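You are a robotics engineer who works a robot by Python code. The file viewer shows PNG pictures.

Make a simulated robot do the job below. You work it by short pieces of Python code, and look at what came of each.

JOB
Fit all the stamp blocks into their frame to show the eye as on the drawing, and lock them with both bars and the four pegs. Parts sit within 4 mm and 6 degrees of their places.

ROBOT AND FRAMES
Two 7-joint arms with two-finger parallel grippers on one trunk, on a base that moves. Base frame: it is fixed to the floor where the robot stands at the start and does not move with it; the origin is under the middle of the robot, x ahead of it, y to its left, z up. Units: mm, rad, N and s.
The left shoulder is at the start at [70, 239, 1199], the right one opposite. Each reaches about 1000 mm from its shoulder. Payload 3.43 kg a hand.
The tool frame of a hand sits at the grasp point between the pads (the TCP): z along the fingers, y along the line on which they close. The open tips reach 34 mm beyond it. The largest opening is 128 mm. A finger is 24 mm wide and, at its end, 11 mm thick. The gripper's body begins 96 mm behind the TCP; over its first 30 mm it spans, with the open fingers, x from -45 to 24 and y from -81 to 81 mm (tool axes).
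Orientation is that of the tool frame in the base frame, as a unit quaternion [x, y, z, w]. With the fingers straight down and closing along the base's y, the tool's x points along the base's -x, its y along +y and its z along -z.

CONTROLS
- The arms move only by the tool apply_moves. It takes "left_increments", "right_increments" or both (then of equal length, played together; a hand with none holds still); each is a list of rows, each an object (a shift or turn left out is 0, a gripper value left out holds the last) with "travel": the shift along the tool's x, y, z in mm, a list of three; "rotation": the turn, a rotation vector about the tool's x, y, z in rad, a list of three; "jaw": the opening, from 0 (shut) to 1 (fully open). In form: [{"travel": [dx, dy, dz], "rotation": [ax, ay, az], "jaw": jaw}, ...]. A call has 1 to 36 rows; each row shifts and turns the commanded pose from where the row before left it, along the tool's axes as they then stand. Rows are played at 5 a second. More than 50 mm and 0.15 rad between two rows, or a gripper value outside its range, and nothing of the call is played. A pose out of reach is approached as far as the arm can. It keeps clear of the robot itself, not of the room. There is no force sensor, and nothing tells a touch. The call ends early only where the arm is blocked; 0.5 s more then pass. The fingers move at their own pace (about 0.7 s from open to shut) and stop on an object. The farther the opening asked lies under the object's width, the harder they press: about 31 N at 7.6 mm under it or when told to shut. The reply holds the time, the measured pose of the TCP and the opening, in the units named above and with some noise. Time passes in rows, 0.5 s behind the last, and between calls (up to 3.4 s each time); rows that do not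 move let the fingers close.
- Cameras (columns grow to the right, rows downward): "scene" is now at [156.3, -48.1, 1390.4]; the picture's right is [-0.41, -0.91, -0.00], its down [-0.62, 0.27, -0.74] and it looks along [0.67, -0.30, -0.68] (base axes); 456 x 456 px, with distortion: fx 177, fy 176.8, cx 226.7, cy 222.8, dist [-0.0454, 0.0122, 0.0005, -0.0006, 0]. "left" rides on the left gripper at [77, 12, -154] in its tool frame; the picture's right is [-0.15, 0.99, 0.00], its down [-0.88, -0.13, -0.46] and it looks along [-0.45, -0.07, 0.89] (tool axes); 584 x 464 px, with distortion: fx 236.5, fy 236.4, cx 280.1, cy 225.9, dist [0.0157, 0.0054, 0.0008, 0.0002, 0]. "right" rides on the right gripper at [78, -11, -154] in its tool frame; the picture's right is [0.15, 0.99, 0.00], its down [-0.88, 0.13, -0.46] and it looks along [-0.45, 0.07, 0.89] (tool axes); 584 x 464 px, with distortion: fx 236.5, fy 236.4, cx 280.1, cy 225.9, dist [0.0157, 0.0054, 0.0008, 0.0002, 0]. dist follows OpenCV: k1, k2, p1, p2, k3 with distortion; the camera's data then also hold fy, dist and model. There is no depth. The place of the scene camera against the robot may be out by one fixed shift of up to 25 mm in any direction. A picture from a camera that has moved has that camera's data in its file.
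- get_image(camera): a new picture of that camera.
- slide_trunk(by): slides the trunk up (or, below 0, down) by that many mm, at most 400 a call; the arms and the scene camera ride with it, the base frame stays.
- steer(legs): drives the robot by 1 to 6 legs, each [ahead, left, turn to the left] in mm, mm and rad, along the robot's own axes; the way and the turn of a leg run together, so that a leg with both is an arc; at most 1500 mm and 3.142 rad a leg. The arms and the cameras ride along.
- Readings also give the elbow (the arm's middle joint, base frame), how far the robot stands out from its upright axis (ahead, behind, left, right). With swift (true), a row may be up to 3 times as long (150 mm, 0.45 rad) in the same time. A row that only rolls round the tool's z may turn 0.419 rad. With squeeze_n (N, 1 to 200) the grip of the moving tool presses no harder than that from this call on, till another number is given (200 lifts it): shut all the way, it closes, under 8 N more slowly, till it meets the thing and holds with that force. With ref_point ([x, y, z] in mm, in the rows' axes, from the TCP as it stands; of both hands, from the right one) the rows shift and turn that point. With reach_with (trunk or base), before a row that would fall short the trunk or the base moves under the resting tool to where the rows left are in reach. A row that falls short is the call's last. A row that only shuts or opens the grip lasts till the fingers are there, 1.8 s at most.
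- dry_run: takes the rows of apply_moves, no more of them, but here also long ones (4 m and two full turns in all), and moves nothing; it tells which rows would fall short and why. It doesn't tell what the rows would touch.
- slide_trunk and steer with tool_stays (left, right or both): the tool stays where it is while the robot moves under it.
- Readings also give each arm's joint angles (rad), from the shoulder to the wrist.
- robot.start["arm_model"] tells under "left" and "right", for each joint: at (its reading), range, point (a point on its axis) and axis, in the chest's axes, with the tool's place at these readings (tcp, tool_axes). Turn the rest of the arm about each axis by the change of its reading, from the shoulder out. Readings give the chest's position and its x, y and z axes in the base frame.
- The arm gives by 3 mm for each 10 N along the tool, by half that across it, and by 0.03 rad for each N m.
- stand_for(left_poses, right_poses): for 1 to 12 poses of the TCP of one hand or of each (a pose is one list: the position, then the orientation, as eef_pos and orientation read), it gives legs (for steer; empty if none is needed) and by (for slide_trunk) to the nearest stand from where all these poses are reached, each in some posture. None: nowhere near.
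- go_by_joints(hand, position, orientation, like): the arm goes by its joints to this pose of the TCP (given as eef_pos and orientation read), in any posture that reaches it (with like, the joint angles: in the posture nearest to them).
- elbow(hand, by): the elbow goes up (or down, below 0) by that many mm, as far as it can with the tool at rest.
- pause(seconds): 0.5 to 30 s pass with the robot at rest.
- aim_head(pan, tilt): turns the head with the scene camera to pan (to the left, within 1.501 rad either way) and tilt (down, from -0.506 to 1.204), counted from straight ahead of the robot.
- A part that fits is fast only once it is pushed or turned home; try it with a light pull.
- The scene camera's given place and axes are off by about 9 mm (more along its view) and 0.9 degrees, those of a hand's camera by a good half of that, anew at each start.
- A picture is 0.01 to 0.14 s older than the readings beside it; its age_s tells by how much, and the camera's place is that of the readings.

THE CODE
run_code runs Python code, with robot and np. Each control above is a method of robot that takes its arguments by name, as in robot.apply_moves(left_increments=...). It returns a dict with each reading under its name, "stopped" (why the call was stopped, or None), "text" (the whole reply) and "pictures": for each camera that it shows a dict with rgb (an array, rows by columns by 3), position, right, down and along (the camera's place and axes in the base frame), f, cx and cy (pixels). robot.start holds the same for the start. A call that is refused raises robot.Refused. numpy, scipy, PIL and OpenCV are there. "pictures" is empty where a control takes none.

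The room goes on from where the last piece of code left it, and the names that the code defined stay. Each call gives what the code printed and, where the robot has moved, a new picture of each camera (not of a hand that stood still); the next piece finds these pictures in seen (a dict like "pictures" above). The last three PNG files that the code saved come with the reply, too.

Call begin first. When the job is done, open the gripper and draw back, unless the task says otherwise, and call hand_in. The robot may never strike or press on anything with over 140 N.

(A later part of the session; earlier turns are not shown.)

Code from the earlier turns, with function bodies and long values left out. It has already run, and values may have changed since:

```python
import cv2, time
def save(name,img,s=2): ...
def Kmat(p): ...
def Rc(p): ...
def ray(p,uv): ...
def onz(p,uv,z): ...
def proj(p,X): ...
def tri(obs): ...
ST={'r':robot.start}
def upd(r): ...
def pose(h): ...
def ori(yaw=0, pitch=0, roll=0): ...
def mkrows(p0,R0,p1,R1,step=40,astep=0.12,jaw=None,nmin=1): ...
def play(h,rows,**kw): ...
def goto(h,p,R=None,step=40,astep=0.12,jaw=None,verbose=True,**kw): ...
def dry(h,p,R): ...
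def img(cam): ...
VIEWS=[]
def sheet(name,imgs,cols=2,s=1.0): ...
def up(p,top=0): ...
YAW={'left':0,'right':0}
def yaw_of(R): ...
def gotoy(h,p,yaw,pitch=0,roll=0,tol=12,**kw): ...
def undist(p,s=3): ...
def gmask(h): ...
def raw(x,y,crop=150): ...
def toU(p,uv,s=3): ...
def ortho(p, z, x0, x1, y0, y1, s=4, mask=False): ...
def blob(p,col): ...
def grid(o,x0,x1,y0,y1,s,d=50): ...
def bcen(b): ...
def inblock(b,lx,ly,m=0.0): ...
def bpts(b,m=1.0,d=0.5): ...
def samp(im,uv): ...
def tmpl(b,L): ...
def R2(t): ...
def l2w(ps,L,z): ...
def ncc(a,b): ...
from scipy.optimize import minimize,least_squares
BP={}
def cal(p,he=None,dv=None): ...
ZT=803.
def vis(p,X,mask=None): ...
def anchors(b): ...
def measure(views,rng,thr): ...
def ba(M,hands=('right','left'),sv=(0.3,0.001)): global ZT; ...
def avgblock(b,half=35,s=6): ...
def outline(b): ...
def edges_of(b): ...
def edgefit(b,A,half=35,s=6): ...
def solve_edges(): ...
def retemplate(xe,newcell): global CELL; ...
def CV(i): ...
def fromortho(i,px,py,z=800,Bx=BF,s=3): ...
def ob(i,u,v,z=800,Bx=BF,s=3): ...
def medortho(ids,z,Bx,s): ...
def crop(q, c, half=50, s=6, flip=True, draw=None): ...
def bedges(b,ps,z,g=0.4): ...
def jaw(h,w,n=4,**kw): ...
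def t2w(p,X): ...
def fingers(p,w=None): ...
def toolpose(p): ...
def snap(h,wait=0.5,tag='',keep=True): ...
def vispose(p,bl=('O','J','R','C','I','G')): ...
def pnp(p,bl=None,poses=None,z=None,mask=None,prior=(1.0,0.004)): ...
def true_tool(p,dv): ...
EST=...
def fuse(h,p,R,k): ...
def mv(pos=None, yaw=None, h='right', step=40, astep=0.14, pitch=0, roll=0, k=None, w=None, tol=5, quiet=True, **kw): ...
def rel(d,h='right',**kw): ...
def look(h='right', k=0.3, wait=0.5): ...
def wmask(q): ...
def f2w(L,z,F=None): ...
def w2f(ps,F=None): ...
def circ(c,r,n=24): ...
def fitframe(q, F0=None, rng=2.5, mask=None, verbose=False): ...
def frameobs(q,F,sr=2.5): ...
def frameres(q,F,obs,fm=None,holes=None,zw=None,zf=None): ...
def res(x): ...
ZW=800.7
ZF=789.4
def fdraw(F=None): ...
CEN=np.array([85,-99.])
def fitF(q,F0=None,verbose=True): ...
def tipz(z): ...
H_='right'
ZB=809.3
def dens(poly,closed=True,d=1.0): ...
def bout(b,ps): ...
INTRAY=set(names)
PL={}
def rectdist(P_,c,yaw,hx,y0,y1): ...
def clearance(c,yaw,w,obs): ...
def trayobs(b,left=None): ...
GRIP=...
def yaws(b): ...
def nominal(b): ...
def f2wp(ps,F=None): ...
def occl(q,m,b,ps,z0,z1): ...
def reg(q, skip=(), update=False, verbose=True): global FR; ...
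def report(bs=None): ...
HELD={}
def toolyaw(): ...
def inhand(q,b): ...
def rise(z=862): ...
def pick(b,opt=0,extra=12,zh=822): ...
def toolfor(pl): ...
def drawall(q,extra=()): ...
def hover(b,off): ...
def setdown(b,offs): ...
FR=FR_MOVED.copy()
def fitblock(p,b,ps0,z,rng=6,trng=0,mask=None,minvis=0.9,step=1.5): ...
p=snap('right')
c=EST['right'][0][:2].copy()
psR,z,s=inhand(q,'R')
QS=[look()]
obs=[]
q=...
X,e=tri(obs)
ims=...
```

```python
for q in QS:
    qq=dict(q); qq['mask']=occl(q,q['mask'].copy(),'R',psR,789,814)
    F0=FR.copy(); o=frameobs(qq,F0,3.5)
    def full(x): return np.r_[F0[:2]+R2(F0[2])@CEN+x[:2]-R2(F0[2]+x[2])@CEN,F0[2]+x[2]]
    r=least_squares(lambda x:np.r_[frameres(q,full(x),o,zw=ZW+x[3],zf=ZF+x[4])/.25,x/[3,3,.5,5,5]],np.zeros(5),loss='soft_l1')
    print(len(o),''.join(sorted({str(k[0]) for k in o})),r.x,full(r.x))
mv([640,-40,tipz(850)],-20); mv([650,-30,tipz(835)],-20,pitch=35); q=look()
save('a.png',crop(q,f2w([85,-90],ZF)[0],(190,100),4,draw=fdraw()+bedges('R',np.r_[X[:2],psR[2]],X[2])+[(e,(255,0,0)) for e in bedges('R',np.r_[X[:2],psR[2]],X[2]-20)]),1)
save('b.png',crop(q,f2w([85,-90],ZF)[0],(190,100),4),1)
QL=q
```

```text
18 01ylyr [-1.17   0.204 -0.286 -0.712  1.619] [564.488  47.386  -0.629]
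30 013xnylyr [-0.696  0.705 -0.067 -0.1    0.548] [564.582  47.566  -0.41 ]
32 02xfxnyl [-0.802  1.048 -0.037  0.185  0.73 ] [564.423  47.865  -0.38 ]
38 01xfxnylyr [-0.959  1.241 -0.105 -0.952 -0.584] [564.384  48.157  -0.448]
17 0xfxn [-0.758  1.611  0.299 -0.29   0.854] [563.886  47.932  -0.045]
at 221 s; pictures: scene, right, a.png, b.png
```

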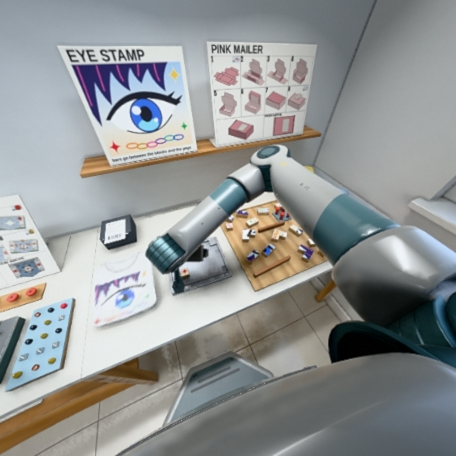

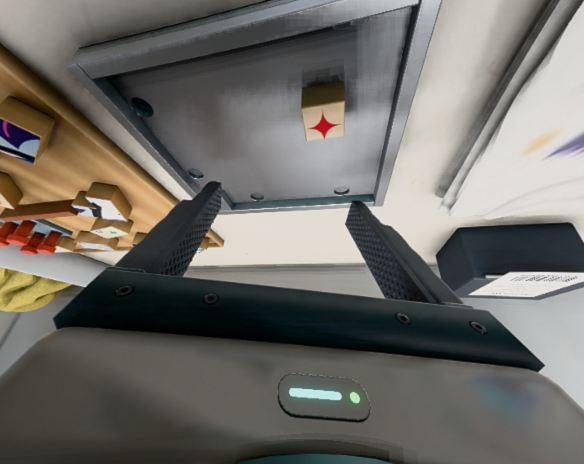

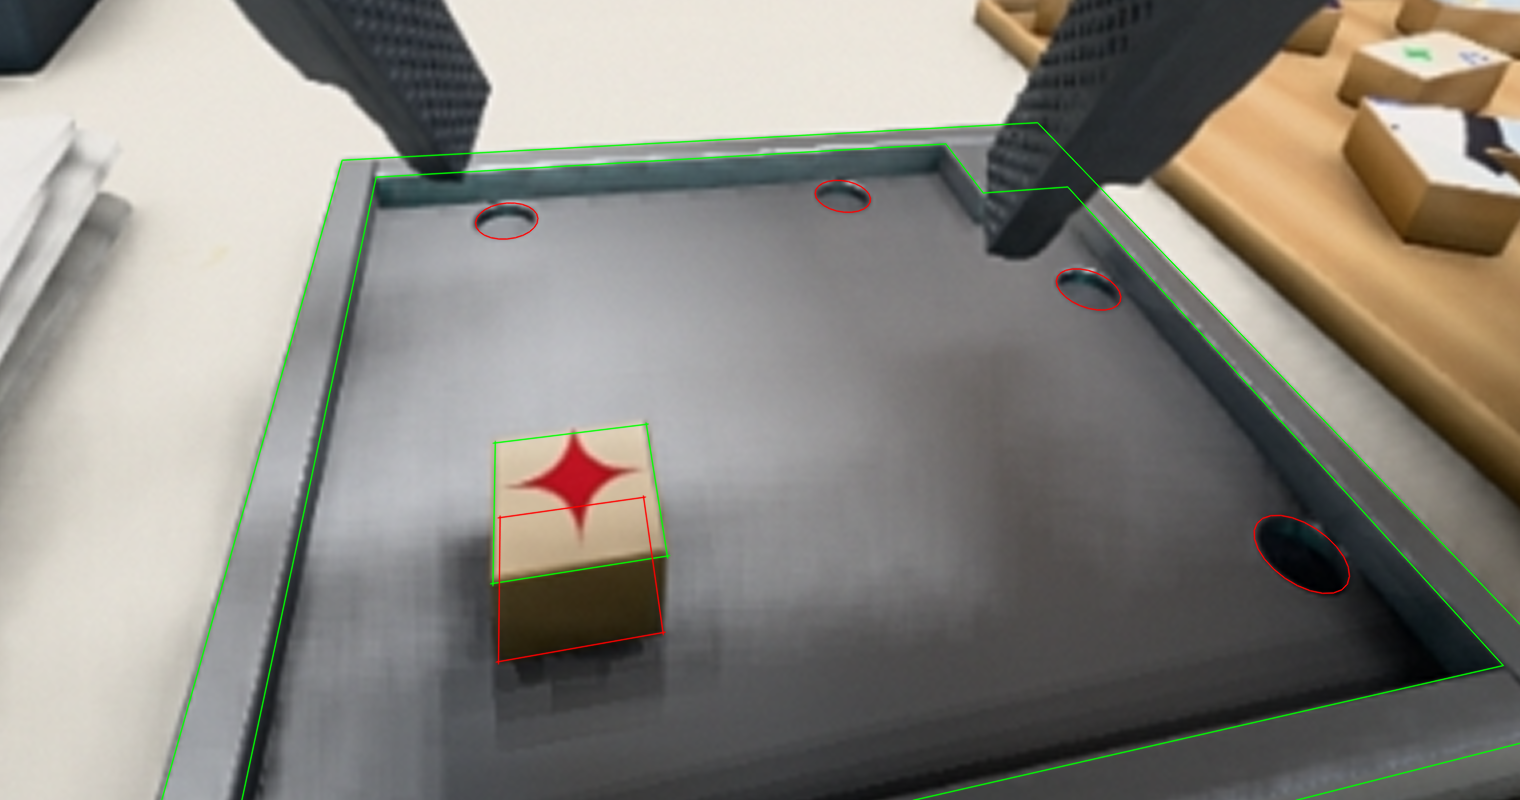

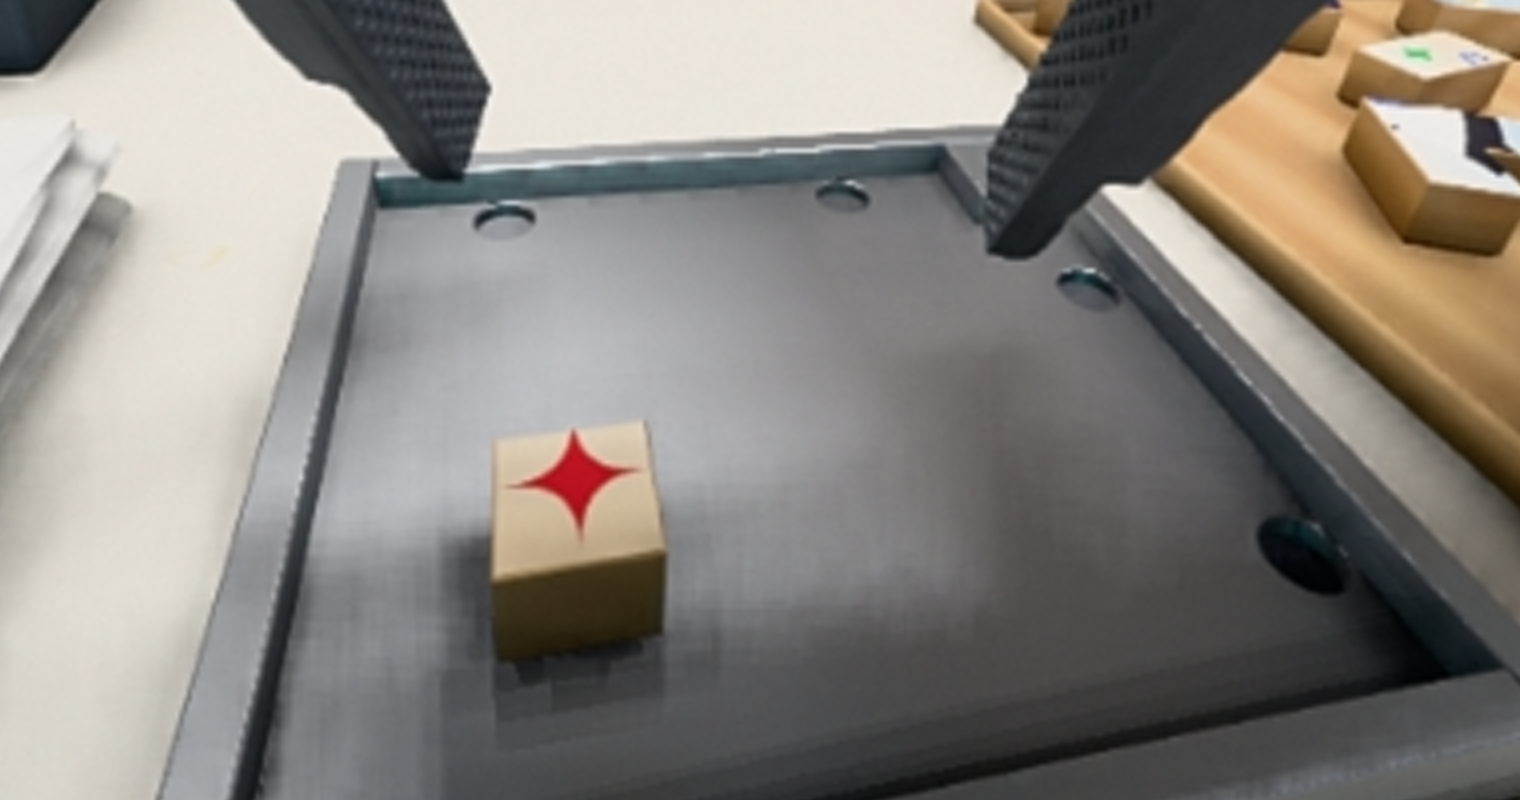

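```python
ZB=813.5; ZF=790.2; DEP=9.0; FR=np.array([564.4,47.8,-0.43])
def pick(b,opt=0,extra=12,zh=822,zt=None,ys=None):
    zt=ZT if zt is None else zt; zg=zt-DEP; zh=max(zh,zt+12)
    ax,gp,w=GRIP[b]; rl,y=ys or yaws(b)[opt]; rise(850)
    c=l2w(BP[b],[gp],0)[0,:2]
    mv([*c,tipz(855)],y,w=w+extra+(14 if zh>835 or c[1]>-470 else 0)); mv([*c,tipz(zh)],y,step=20)
    q=look(); ps,s=fitblock(q,b,BP[b],zt,3,4,mask=q['mask'],minvis=.5); print(b,'seen off by',(ps-BP[b]).round(2),'score %.3f'%s)
    assert s>.85 and np.abs(ps-BP[b]).max()<6
    y+=ps[2]-BP[b][2]; c=l2w(ps,[gp],0)[0,:2]
    mv([*c,tipz(zh)],y,w=w+extra,k=0); e=mv([*c,tipz(zg)],step=6,k=0); assert e[2]<2.8,'blocked'
    wd=jaw(H_,0,1,squeeze_n=15); print(' grip',wd,'lag',e.round(1)); assert abs(wd-w)<3
    HELD.clear(); HELD.update(b=b,dz=DEP,rel=np.r_[-(np.array(gp)@R2(rl)),-rl],rl=rl,w=w); INTRAY.discard(b); PL.pop(b,None)
    mv([*c,tipz(zg+12)],step=5,k=0); rise()
    q=look(); ps,z,s=inhand(q,b)
    return crop(q,np.r_[ps[:2],z],(70,60),5,draw=bedges(b,ps,z))
def hover(b,off):
    pl=nominal(b)+np.r_[off,0]; c,y=toolfor(pl)
    mv([*c,tipz(862)],y); mv([*c,tipz(833)],y,step=15)
    q=look(); ps,z,s=inhand(q,b); reg(q)
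    c,y=toolfor(pl); mv([*c,tipz(833)],y,k=0)
    return crop(q,f2w(pl[:2],ZB)[0],(110,90),4,draw=drawall(q,[(e,(255,0,255)) for e in bedges(b,f2wp(pl),ZB)]))
def setdown(b,offs):
    zt=ZB-HELD['dz']
    c,y=toolfor(nominal(b)+np.r_[offs[0],0]); e=mv([*c,tipz(zt+17)],y,step=6,k=0); print(' entry lag',e.round(1))
    assert e[2]<2.8,'blocked on the way down'
    e=mv([*c,tipz(zt+8)],step=4,k=0); assert e[2]<2.8,'blocked on the way down'
    e=mv([*c,tipz(zt+2)],step=3,k=0); print(' down lag',e.round(1)); assert e[2]<2.8,'blocked on the way down'
    for o in offs[1:]:
        c,y=toolfor(nominal(b)+np.r_[o,0]); e=mv([*c,tipz(zt+2)],y,step=2,k=0); print(' slide lag',e.round(1))
    e=mv([*c,tipz(zt+.2)],step=1,k=0); print(' floor lag',e.round(1))
    jaw(H_,HELD['w']+4,2); PL[b]=nominal(b)+np.r_[offs[-1],0]; HELD.clear()
    mv([*c,tipz(zt+13)],step=4,k=0); mv([*c,tipz(835)],step=15,w=100,k=0)
    q=look(); reg(q,skip=(b,)); report([b])
    return crop(q,f2w(PL[b][:2],ZB)[0],(110,90),4,draw=drawall(q))
mv([640,-40,tipz(860)],0)
BP['R']=np.r_[X[:2],-0.5]
a=pick('R',zt=ZB,ys=(0,-0.5)); b_=hover('R',(3,-3)); c_=setdown('R',[(3,-3),(0.2,-0.2)])
sheet('a.png',[b_,c_],2,1)
```

```text
R seen off by [-0.01  0.12  0.17] score 0.986
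 grip 26.5 lag [-0.2 -0.1  0.3]
 in hand [ 0.35 -0.39  0.4 ] score 0.905
 in hand [ 0.17 -0.01  0.18] score 0.932
 reg [ 2.73  0.06  0.02 -0.  ] edges 2 2yl blocks  FR [567.08  47.82  -0.41]
 entry lag [-0.4 -0.   0.8]
 down lag [-0.2 -0.4  0.8]
 slide lag [ 0.3 -0.2  0.4]
 floor lag [ 0.5 -0.2  1.6]
 reg [-0.   -0.06  0.11 -0.  ] edges 5 yl blocks  FR [566.89  47.59  -0.3 ]
R(1.1,0.2,-0.7)
at 243 s; pictures: scene, right, a.png
```

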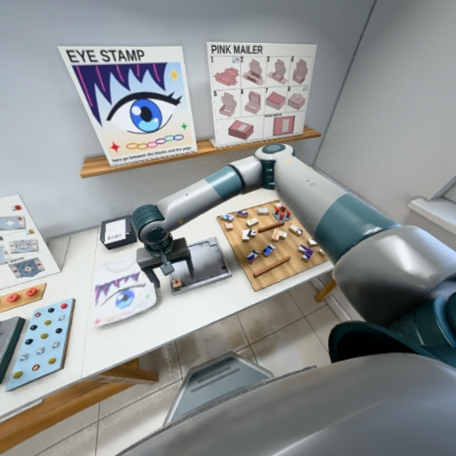

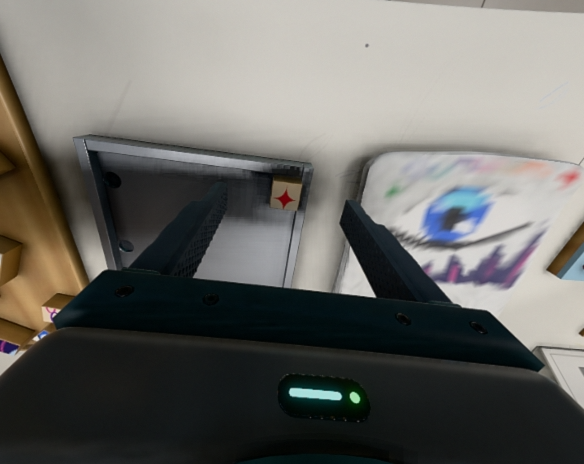

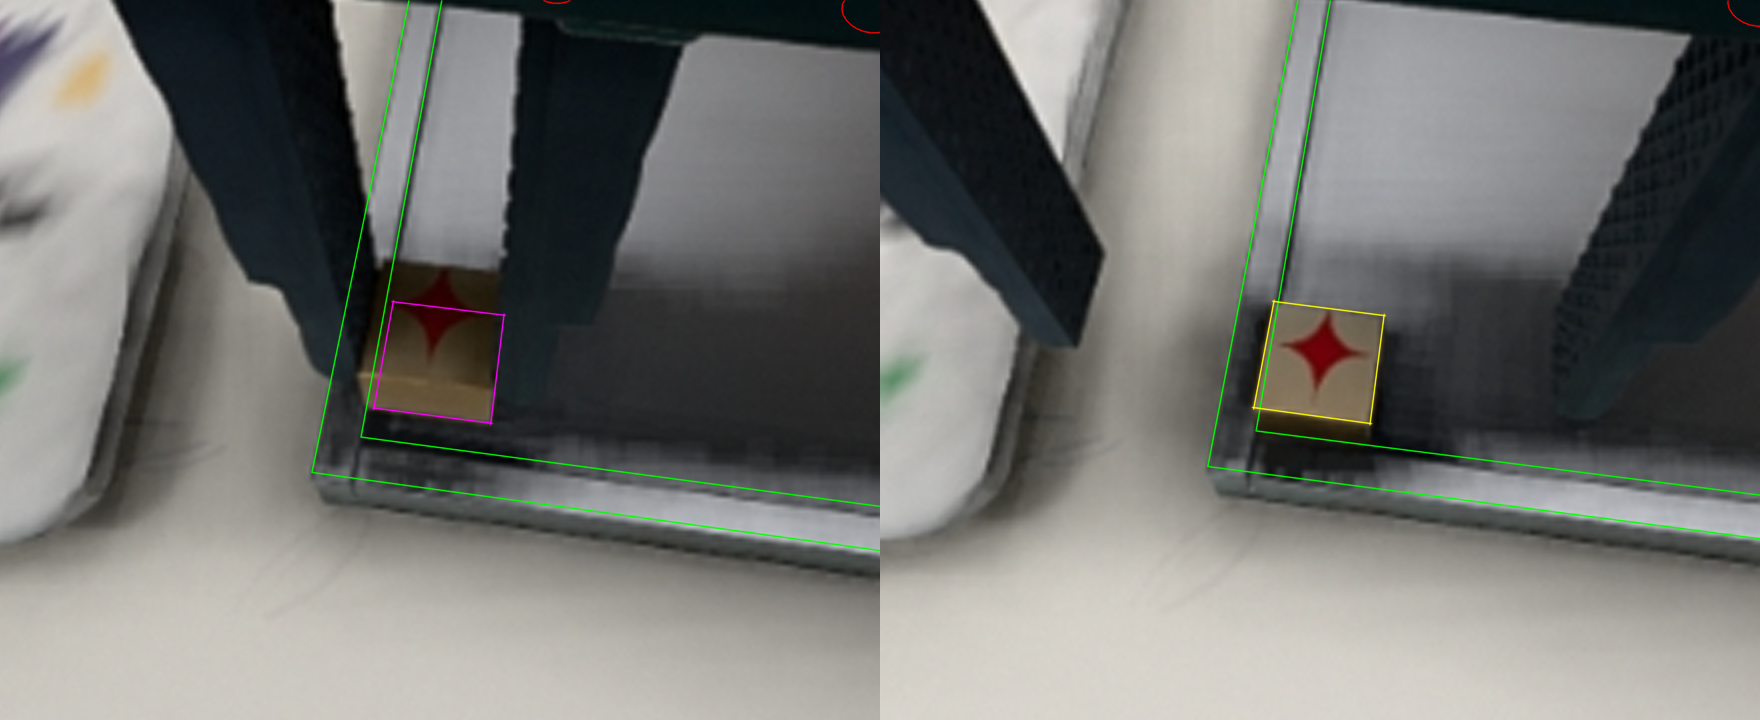

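```python
FRC=np.array([564.4,47.8,-0.43])
def reg(q,skip=(),update=False,verbose=True):
    global FR
    F0=FRC.copy(); mb=q['mask']; m=mb.copy()
    for b in PL: occl(q,m,b,f2wp(PL[b],F0),ZF,ZB)
    qq=dict(q); qq['mask']=m; seen_={}
    for b in PL:
        ps,s=fitblock(q,b,f2wp(PL[b],F0),ZB,3 if b not in skip else 6,0 if b not in skip else 8,mask=mb,minvis=.75)
        if ps is not None and s>.8: seen_[b]=(ps,s)
    use=[] if update else [b for b in seen_ if b not in skip]
    def full(x): return np.r_[F0[:2]+R2(F0[2])@CEN+x[:2]-R2(F0[2]+x[2])@CEN,F0[2]+x[2]]
    cam=q['position']
    def atz(ps,dz): return np.r_[cam[:2]+(ps[:2]-cam[:2])*(cam[2]-ZB-dz)/(cam[2]-ZB),ps[2]]
    F=F0
    for sr in (3.0,1.5):
        o=frameobs(qq,F,sr)
        if len(o)<8: o=[]
        def res(x):
            r=[]
            if o: r.append(frameres(q,full(x),o,zw=ZW+x[3],zf=ZF+x[3])/.4)
            for b in use: r.append((w2f(atz(seen_[b][0],x[3]),full(x))-PL[b])[:2]/.25)
            r=np.concatenate(r) if r else np.zeros(0)
            r=np.sign(r)*np.sqrt(2*(np.sqrt(1+r*r)-1))
            return np.r_[x/[1,1,.15,.5],r]
        r=least_squares(res,np.zeros(4)); F=full(r.x)
    FR=F; REG['x']=r.x; REG['n']=len(o); REG['nb']=len(use)
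    if verbose: print(' reg',r.x.round(2),'edges',len(o),''.join(sorted({str(k[0]) for k in o})),'blocks',''.join(use))
    out={b:w2f(atz(ps,r.x[3])) for b,(ps,s) in seen_.items()}
    for b in out:
        if b in skip: PL[b]=out[b]
    return out
REG={}
def overview(poses=(((75,-85),-90),((90,-95),-180)),z=865,show=True):
    rise(840); outs=[]; 
    if abs(YAW[H_]-poses[-1][1])<abs(YAW[H_]-poses[0][1]): poses=poses[::-1]
    for L,y in poses:
        c=f2w(L,0,FRC)[0,:2]; mv([*c,tipz(z)],y,w=128); q=look(); o=reg(q,update=True)
        if REG['n']>=15: outs.append(o)
    for b in PL:
        v=[o[b] for o in outs if b in o]
        if v: PL[b]=np.mean(v,0)
        if len(v)>1 and np.ptp(v,axis=0)[:2].max()>1: print('  spread',b,np.ptp(v,axis=0))
    report(); OV['q']=q
    return topview(q)
OV={}
def topview(q,s=4,z=None,lines=True):
    z=ZB if z is None else z
    xs=185-(np.arange(int(200*s))+.5)/s; ys=15-(np.arange(int(228*s))+.5)/s; Y,X=np.meshgrid(ys,xs)
    o=samp(q['rgb'],proj(q,f2w(np.c_[X.ravel(),Y.ravel()],z))).reshape(X.shape+(3,)).copy()
    if lines:
        for i in range(6):
            for j in range(7): cv2.drawMarker(o,(int((15+28*j+.2)*s),int((185-28*i-.2)*s)),(0,255,0),0,7,1)
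    return o
PL['R']=w2f(f2wp(PL['R']),FRC)
save('a.png',overview(),1)
```

```text
reg [ 0.12 -0.01  0.14 -0.69] edges 35 013xfxnyl blocks 
 reg [ 0.98 -0.45 -0.    0.21] edges 40 013xfxnylyr blocks 
R(2.8,-0.0,-0.5)
at 250 s; pictures: scene, right, a.png
```

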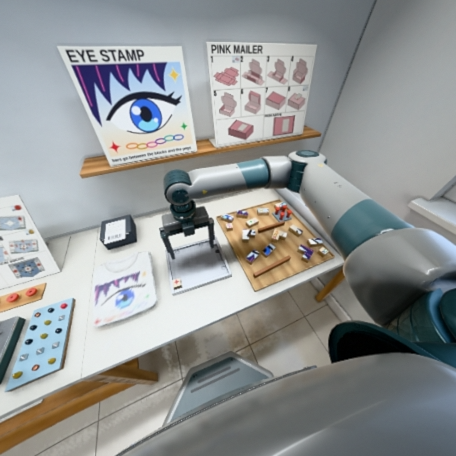

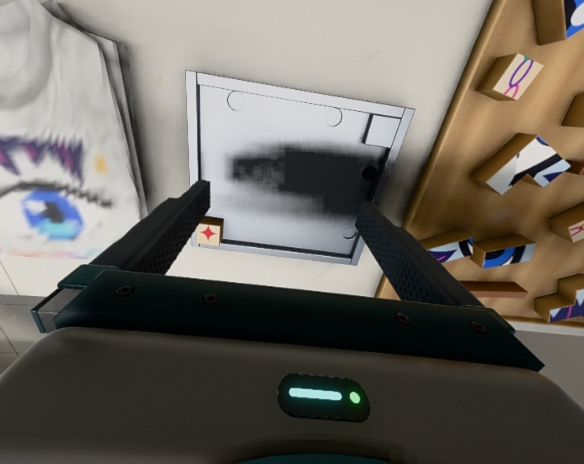

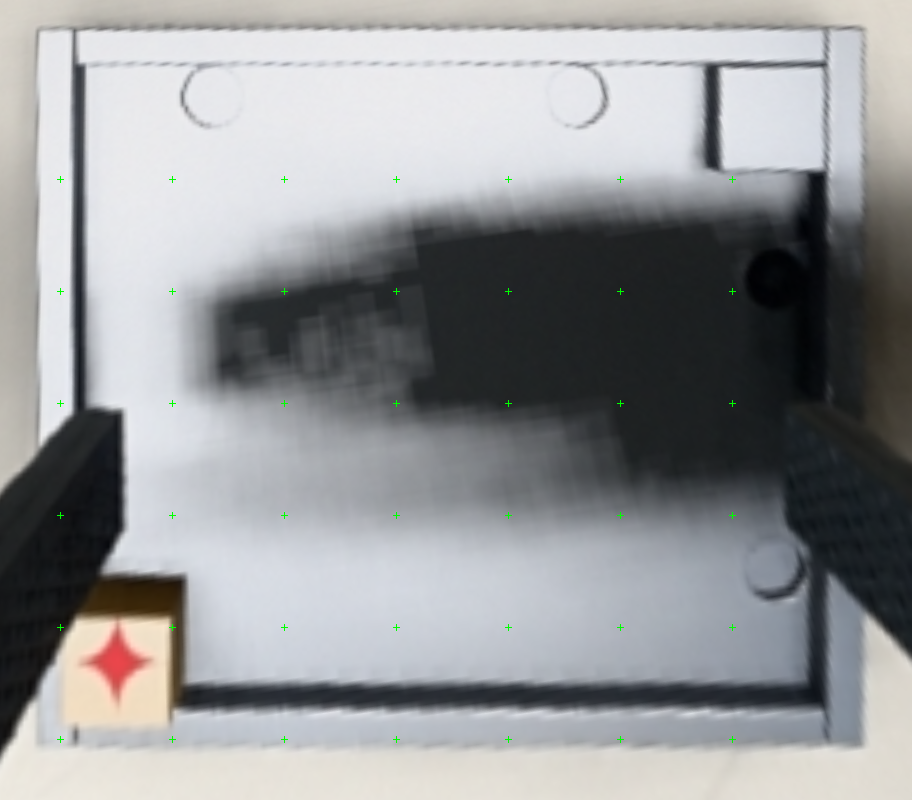

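```python
ZP=804.0; HALF={'x':12.0,'y':11.0}
def face(b,ax,line):
    # local coordinate of the far (ax=0) or right (ax=1) face on a line through the block
    g=np.arange(-30,30,.1); o=np.full(len(g),float(line))
    k=inblock(b,g,o) if ax==0 else inblock(b,o,g)
    return (round(g[k].max()/14)*14-.45) if ax==0 else (round(g[k].min()/14)*14+.45)
def push(b,ax,line=0,to=0.0,yaw=None,lat=None,w=0,zp=None,look_first=True):
    # ax 0: toward the near wall; ax 1: toward the left wall. to: end offset from the nominal place
    zp=zp or ZP; sg=1 if ax==0 else -1; lat=line if lat is None else lat
    yaw=round((YAW[H_]-FRC[2])/90)*90 if yaw is None else yaw
    alongx=(round(yaw/90)%2==0)==(ax==0); half=HALF['x'] if alongx else HALF['y']+w/2
    f=face(b,ax,line)
    def pt(along):
        L=np.zeros(2); L[ax]=along; L[1-ax]=PL[b][1-ax]+lat; return L
    def start(): return pt(PL[b][ax]+f+sg*(half+3.5))
    rise(824); mv([*f2w(start(),0)[0,:2],tipz(824)],yaw+FR[2],w=w)
    if look_first: q=look(); reg(q,skip=(b,))
    a=start(); e=pt(nominal(b)[ax]+to+f+sg*half)
    hx,hy=(12,11.5+w/2)
    cl=min([rectdist(bout(k,PL[k]),a,yaw,hx,-hy,hy) for k in PL]); assert cl>1.5,('no room',cl)
    mv([*f2w(a,0)[0,:2],tipz(824)],yaw+FR[2],k=0); d=mv([*f2w(a,0)[0,:2],tipz(zp+6)],step=6,k=0); assert d[2]<2.8,'blocked'
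    d=mv([*f2w(a,0)[0,:2],tipz(zp)],step=4,k=0); assert d[2]<2.8,'blocked'
    d=mv([*f2w(e,0)[0,:2],tipz(zp)],step=2,k=0); print(' push',b,'XY'[ax],'by %.1f'%(abs(a-e)[ax]-3.5),'lag',d.round(1))
    e[ax]+=sg*3; mv([*f2w(e,0)[0,:2],tipz(zp)],step=3,k=0); mv([*f2w(e,0)[0,:2],tipz(826)],step=10,k=0)
    PL[b][ax]=nominal(b)[ax]+to
def check(b,also=()):
    c=f2w(PL[b][:2],0)[0,:2]; y=YAW[H_]; c=c+R2(y)@[30,0]
    mv([*c,tipz(838)],y,w=110); q=look(); reg(q,skip=(b,)+tuple(also)); report((b,)+tuple(also))
    return crop(q,f2w(PL[b][:2],ZB)[0],(110,90),4,draw=drawall(q))
push('R',0,yaw=-90,to=-0.3)
save('a.png',overview((((80,-70),-90),((55,-60),-180))),1)
```

```text
reg [0. 0. 0. 0.] edges 0  blocks 
 push R X by 3.1 lag [ 1.1 -0.  -0.5]
 reg [-0.03 -1.11  0.02 -0.52] edges 40 013xfxnyl blocks 
 reg [ 0.06 -0.07 -0.04 -0.55] edges 49 012xfxnylyr blocks 
R(-0.8,0.1,0.1)
at 266 s; pictures: scene, right, a.png
```

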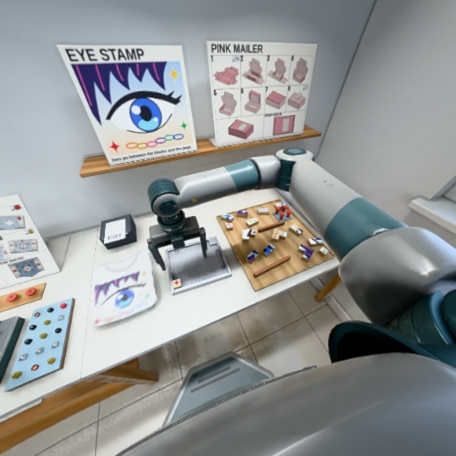

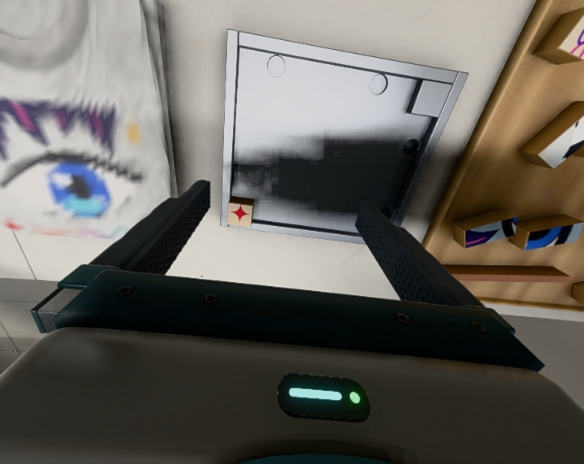

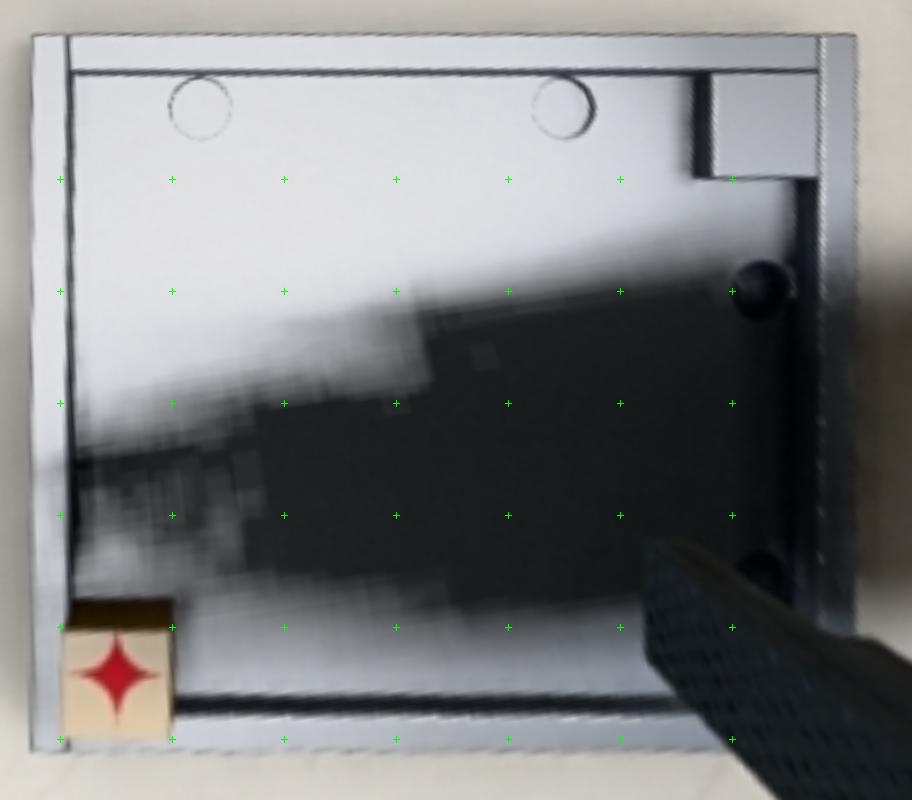

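```python
a=pick('M'); b_=hover('M',(3,-3)); c_=setdown('M',[(3,-3),(-0.3,0)])
sheet('a.png',[a,b_,c_],3,.7)
```

```text
M seen off by [-0.28 -0.43  0.5 ] score 0.958
 grip 26.5 lag [0.5 0.  0.8]
 in hand [-0.07 -0.29  0.38] score 0.842
 in hand [ 0.07 -0.17  0.52] score 0.761
 reg [ 0.31 -0.03 -0.18 -0.25] edges 10 13ylyr blocks R
 entry lag [-0.6 -0.4  0.8]
 down lag [-0.8  1.1  1.4]
 slide lag [-0.2 -0.7 -0.3]
 floor lag [-0.7 -0.4  1.3]
 reg [ 1.06 -0.52  0.06  0.04] edges 18 03ylyr blocks R
M(-0.3,0.5,0.1)
at 293 s; pictures: scene, right, a.png
```

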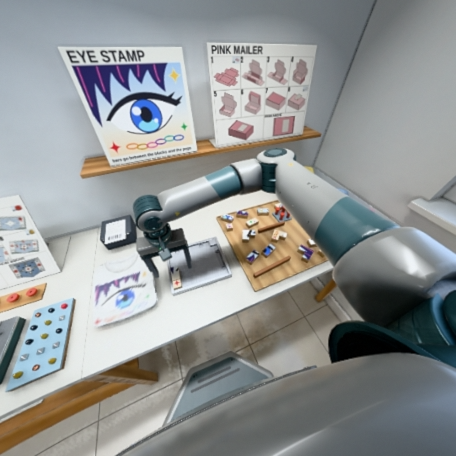

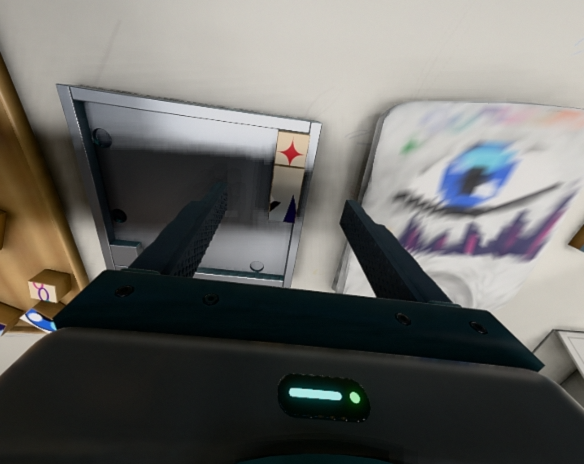

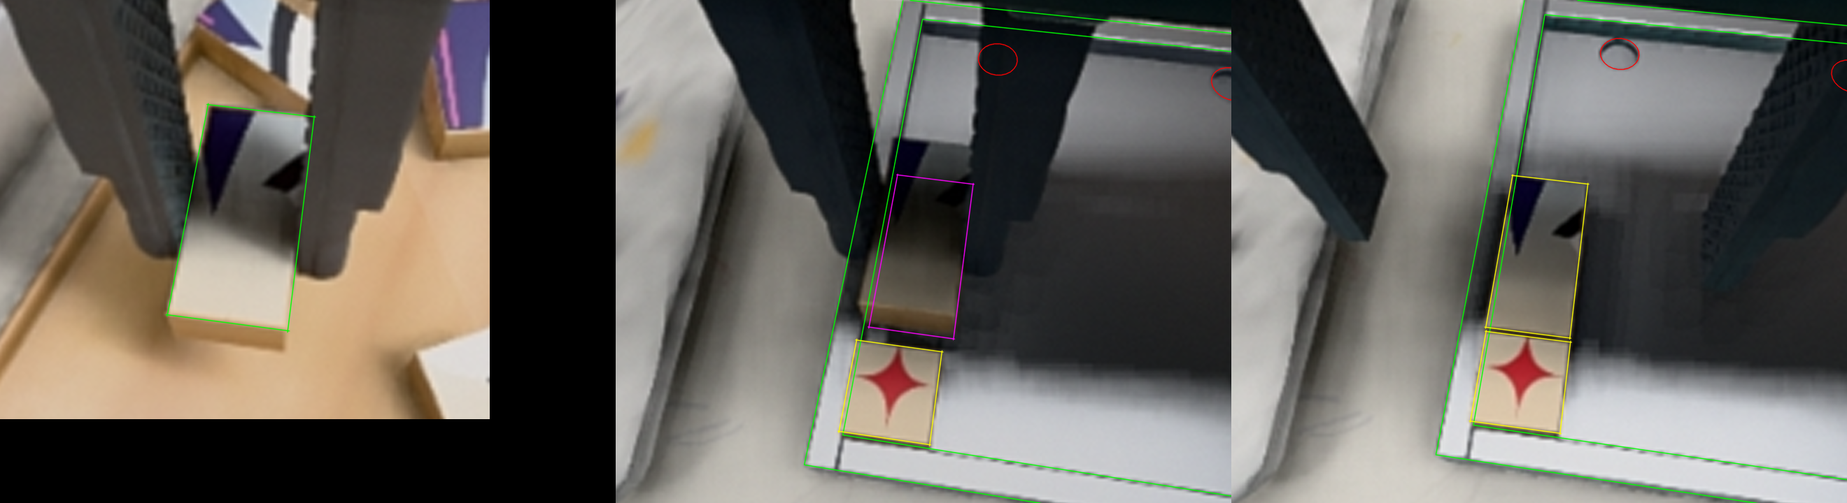

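```python
def inhand(q,b):
    z=q['tp'][2]-34+HELD['dz']; y=toolyaw(); ps0=np.r_[q['tp'][:2]+R2(y)@HELD['rel'][:2],y+HELD['rel'][2]]
    ps,s=fitblock(q,b,ps0,z,3,4,mask=q['mask'],minvis=.4)
    tip=t2w(q,[0,0,34-HELD['dz']])[:2]
    rl=np.r_[(ps[:2]-tip)@R2(y),ps[2]-y]; d=rl-HELD['rel']; print(' in hand',d.round(2),'score %.3f'%s)
    if s>.75: HELD['rel']=HELD['rel']+d*[.8,.6,.3]
    assert s>.6 and abs(d[2])<3,'block not as expected in the hand'
    occl(q,q['mask'],b,ps,z-22,z); return ps,z,s
a=pick('C'); b_=hover('C',(3,-3)); c_=setdown('C',[(3,-3),(-0.3,0.1)])
sheet('a.png',[a,b_,c_],3,.7)
a=pick('P'); b_=hover('P',(3,-3)); c_=setdown('P',[(3,-3),(-0.3,0.1)])
sheet('b.png',[a,b_,c_],3,.7)
```

```text
C seen off by [ 0.33 -0.3   0.06] score 0.980
 grip 55.0 lag [0.1 0.  0.4]
 in hand [ 0.5  -0.04  0.26] score 0.801
 in hand [ 0.15 -0.02  0.26] score 0.930
 reg [-0.1   0.03  0.11  0.08] edges 10 0xfxn blocks RM
 entry lag [-0.  -0.8 -1. ]
 down lag [-0.5 -0.5 -1.1]
 slide lag [ 0.9 -1.3  0.1]
 floor lag [ 0.8 -1.3  1.9]
 reg [-0.17  0.17  0.04  0.58] edges 17 0xfxn blocks RM
C(0.2,-1.3,-0.0)
P seen off by [ 0.02 -0.17 -0.02] score 0.942
 grip 26.5 lag [ 0.1  0.2 -0.3]
 in hand [ 1.32 -0.09  0.82] score 0.800
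 in hand [ 0.2  -0.04  0.33] score 0.966
 reg [ 0.06 -0.37  0.09 -1.13] edges 31 01xfxnyl blocks RMC
 entry lag [0.5 0.8 1.4]
 down lag [-0.7 -0.4 -0.4]
 slide lag [-0.   0.2  0.5]
 floor lag [-1.3  0.4  1. ]
 reg [ 0.55 -0.66  0.04 -0.37] edges 31 012xfxnyl blocks RMC
P(-0.5,0.8,0.2)
at 346 s; pictures: scene, right, a.png, b.png
```

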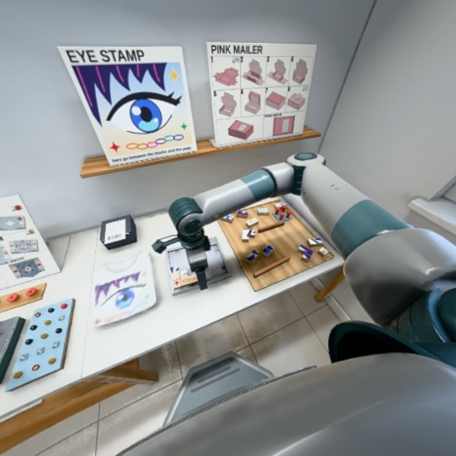

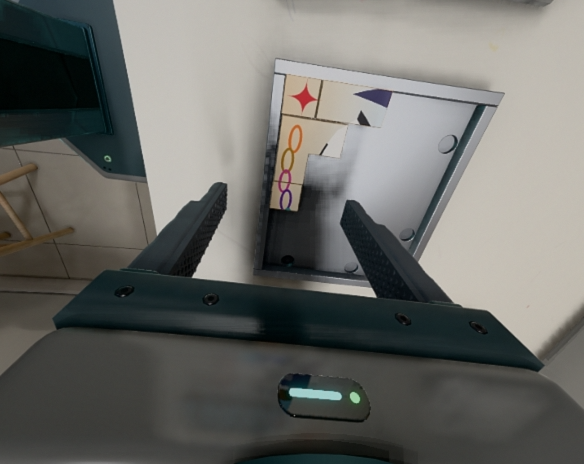

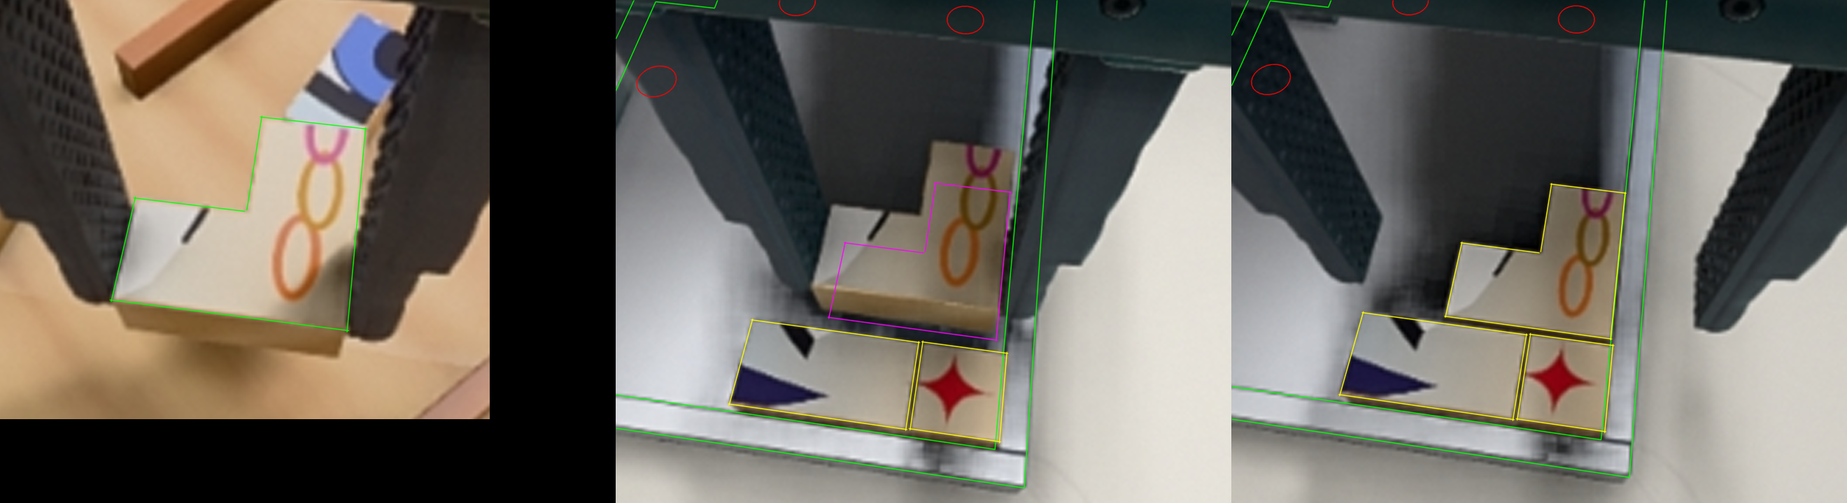

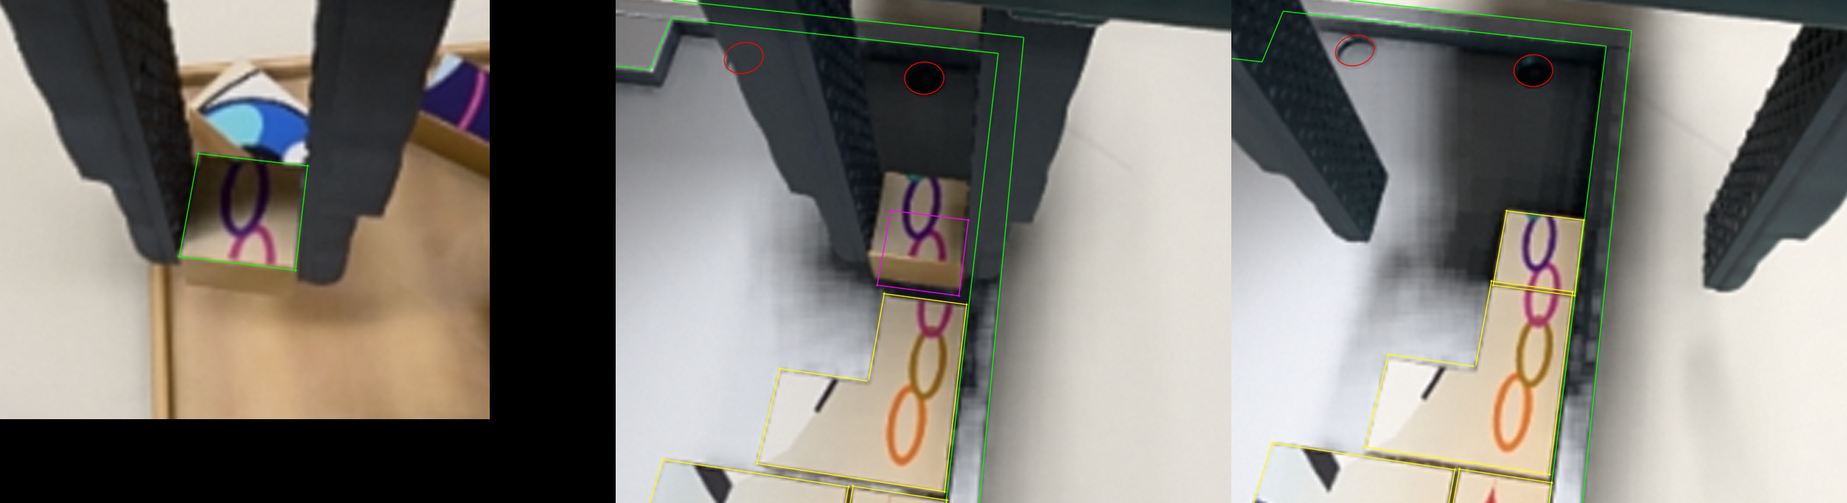

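```python
for b in ('T','N'):
    ax,gp,w=GRIP[b]; c=l2w(BP[b],[gp],0)[0,:2]
    for ex in (8,12): print(b,ex,yaws(b),clearance(c,yaws(b)[0][1],w+ex,trayobs(b)))
save('a.png',overview((((60,-70),-90),((45,-70),-180))),1)
```

```text
T 8 [(-90, np.float64(-254.59165422562597)), (-270, np.float64(-74.59165422562597))] (np.float64(5.839984599959682), 'N')
T 12 [(-90, np.float64(-254.59165422562597)), (-270, np.float64(-74.59165422562597))] (np.float64(4.056402886040027), 'N')
N 8 [(0, np.float64(-101.70537412929775)), (-180, np.float64(-281.70537412929775))] (np.float64(3.0462198504781313), 'T')
N 12 [(0, np.float64(-101.70537412929775)), (-180, np.float64(-281.70537412929775))] (np.float64(1.0462198504781313), 'T')
 reg [-0.47 -0.27  0.25  0.2 ] edges 35 01xfxnyl blocks 
 reg [-0.27 -0.24 -0.08 -0.73] edges 41 012xfylyr blocks 
R(-0.4,0.0,0.0)  M(-0.0,0.3,-0.5)  C(0.4,-0.2,0.2)  P(-0.4,0.7,0.0)
at 352 s; pictures: scene, right, a.png
```

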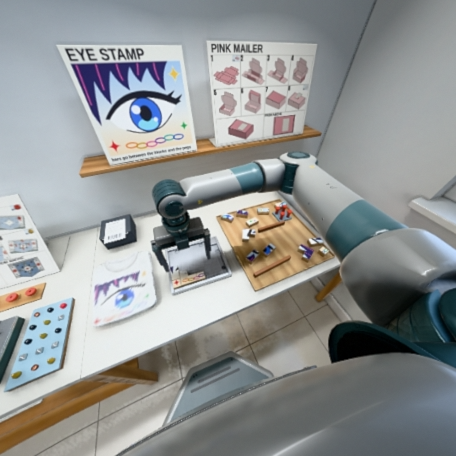

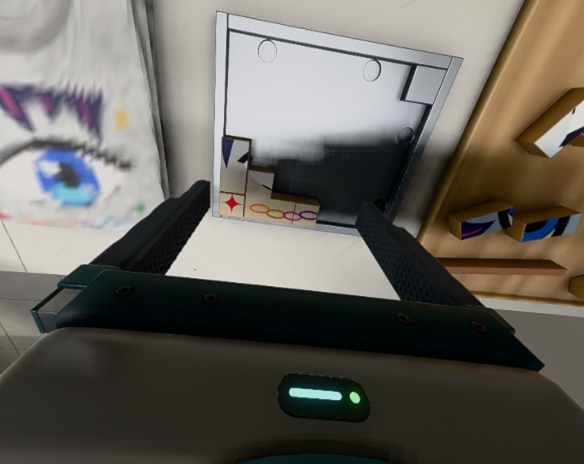

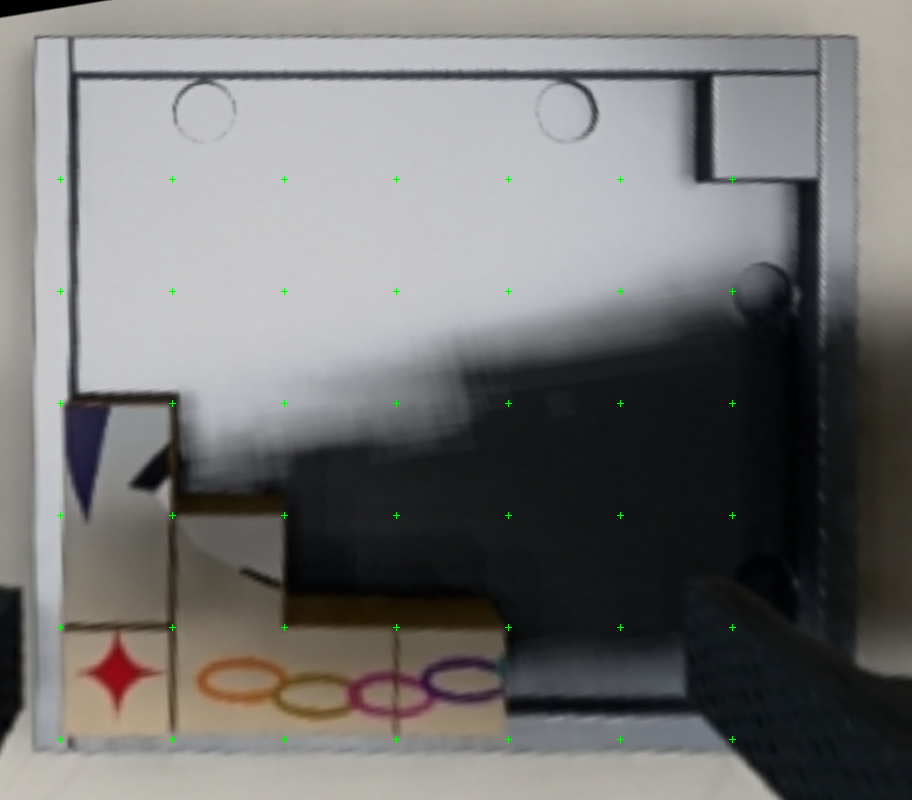

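```python
a=pick('T',extra=9); b_=hover('T',(3,-3)); c_=setdown('T',[(3,-3),(-0.3,0.3)])
sheet('a.png',[a,b_,c_],3,.7)
a=pick('N'); b_=hover('N',(3,-3)); c_=setdown('N',[(3,-3),(0,-3)])
sheet('b.png',[a,b_,c_],3,.7)
```

```text
T seen off by [-0.12 -0.4  -0.16] score 0.982
 grip 26.6 lag [-0.6  1.8  0.9]
 in hand [-0.9  -0.15 -0.56] score 0.951
 in hand [-0.17 -0.08 -0.24] score 0.979
 reg [ 0.38  0.35  0.02 -0.18] edges 30 01xfxnyl blocks RMCP
 entry lag [-0.5 -0.3 -0.3]
 down lag [-1.   0.3  1. ]
 slide lag [-0.8 -2.3  0.9]
 floor lag [-0.5 -1.9  1.4]
 reg [-0.12  0.22 -0.08 -0.62] edges 33 01xfxnyl blocks RMCP
T(-0.4,-0.3,-0.2)
N seen off by [-0.11  0.17  0.22] score 0.971
 grip 26.9 lag [-1.  -0.   0.6]
 in hand [ 0.29 -0.02 -0.08] score 0.965
 in hand [-0.17  0.2  -0.16] score 0.937
 reg [ 0.25  0.04  0.15 -0.62] edges 36 013xfxnylyr blocks RMCPT
 entry lag [ 2.1 -0.  -0.3]
 down lag [ 0.9  0.1 -0.1]
 slide lag [ 0.5 -0.6 -0.8]
 floor lag [0.9 1.4 1.3]
 reg [-0.43 -0.5   0.   -0.27] edges 36 03xfxnylyr blocks RMCPT
N(1.8,-2.8,0.1)
at 404 s; pictures: scene, right, a.png, b.png
```

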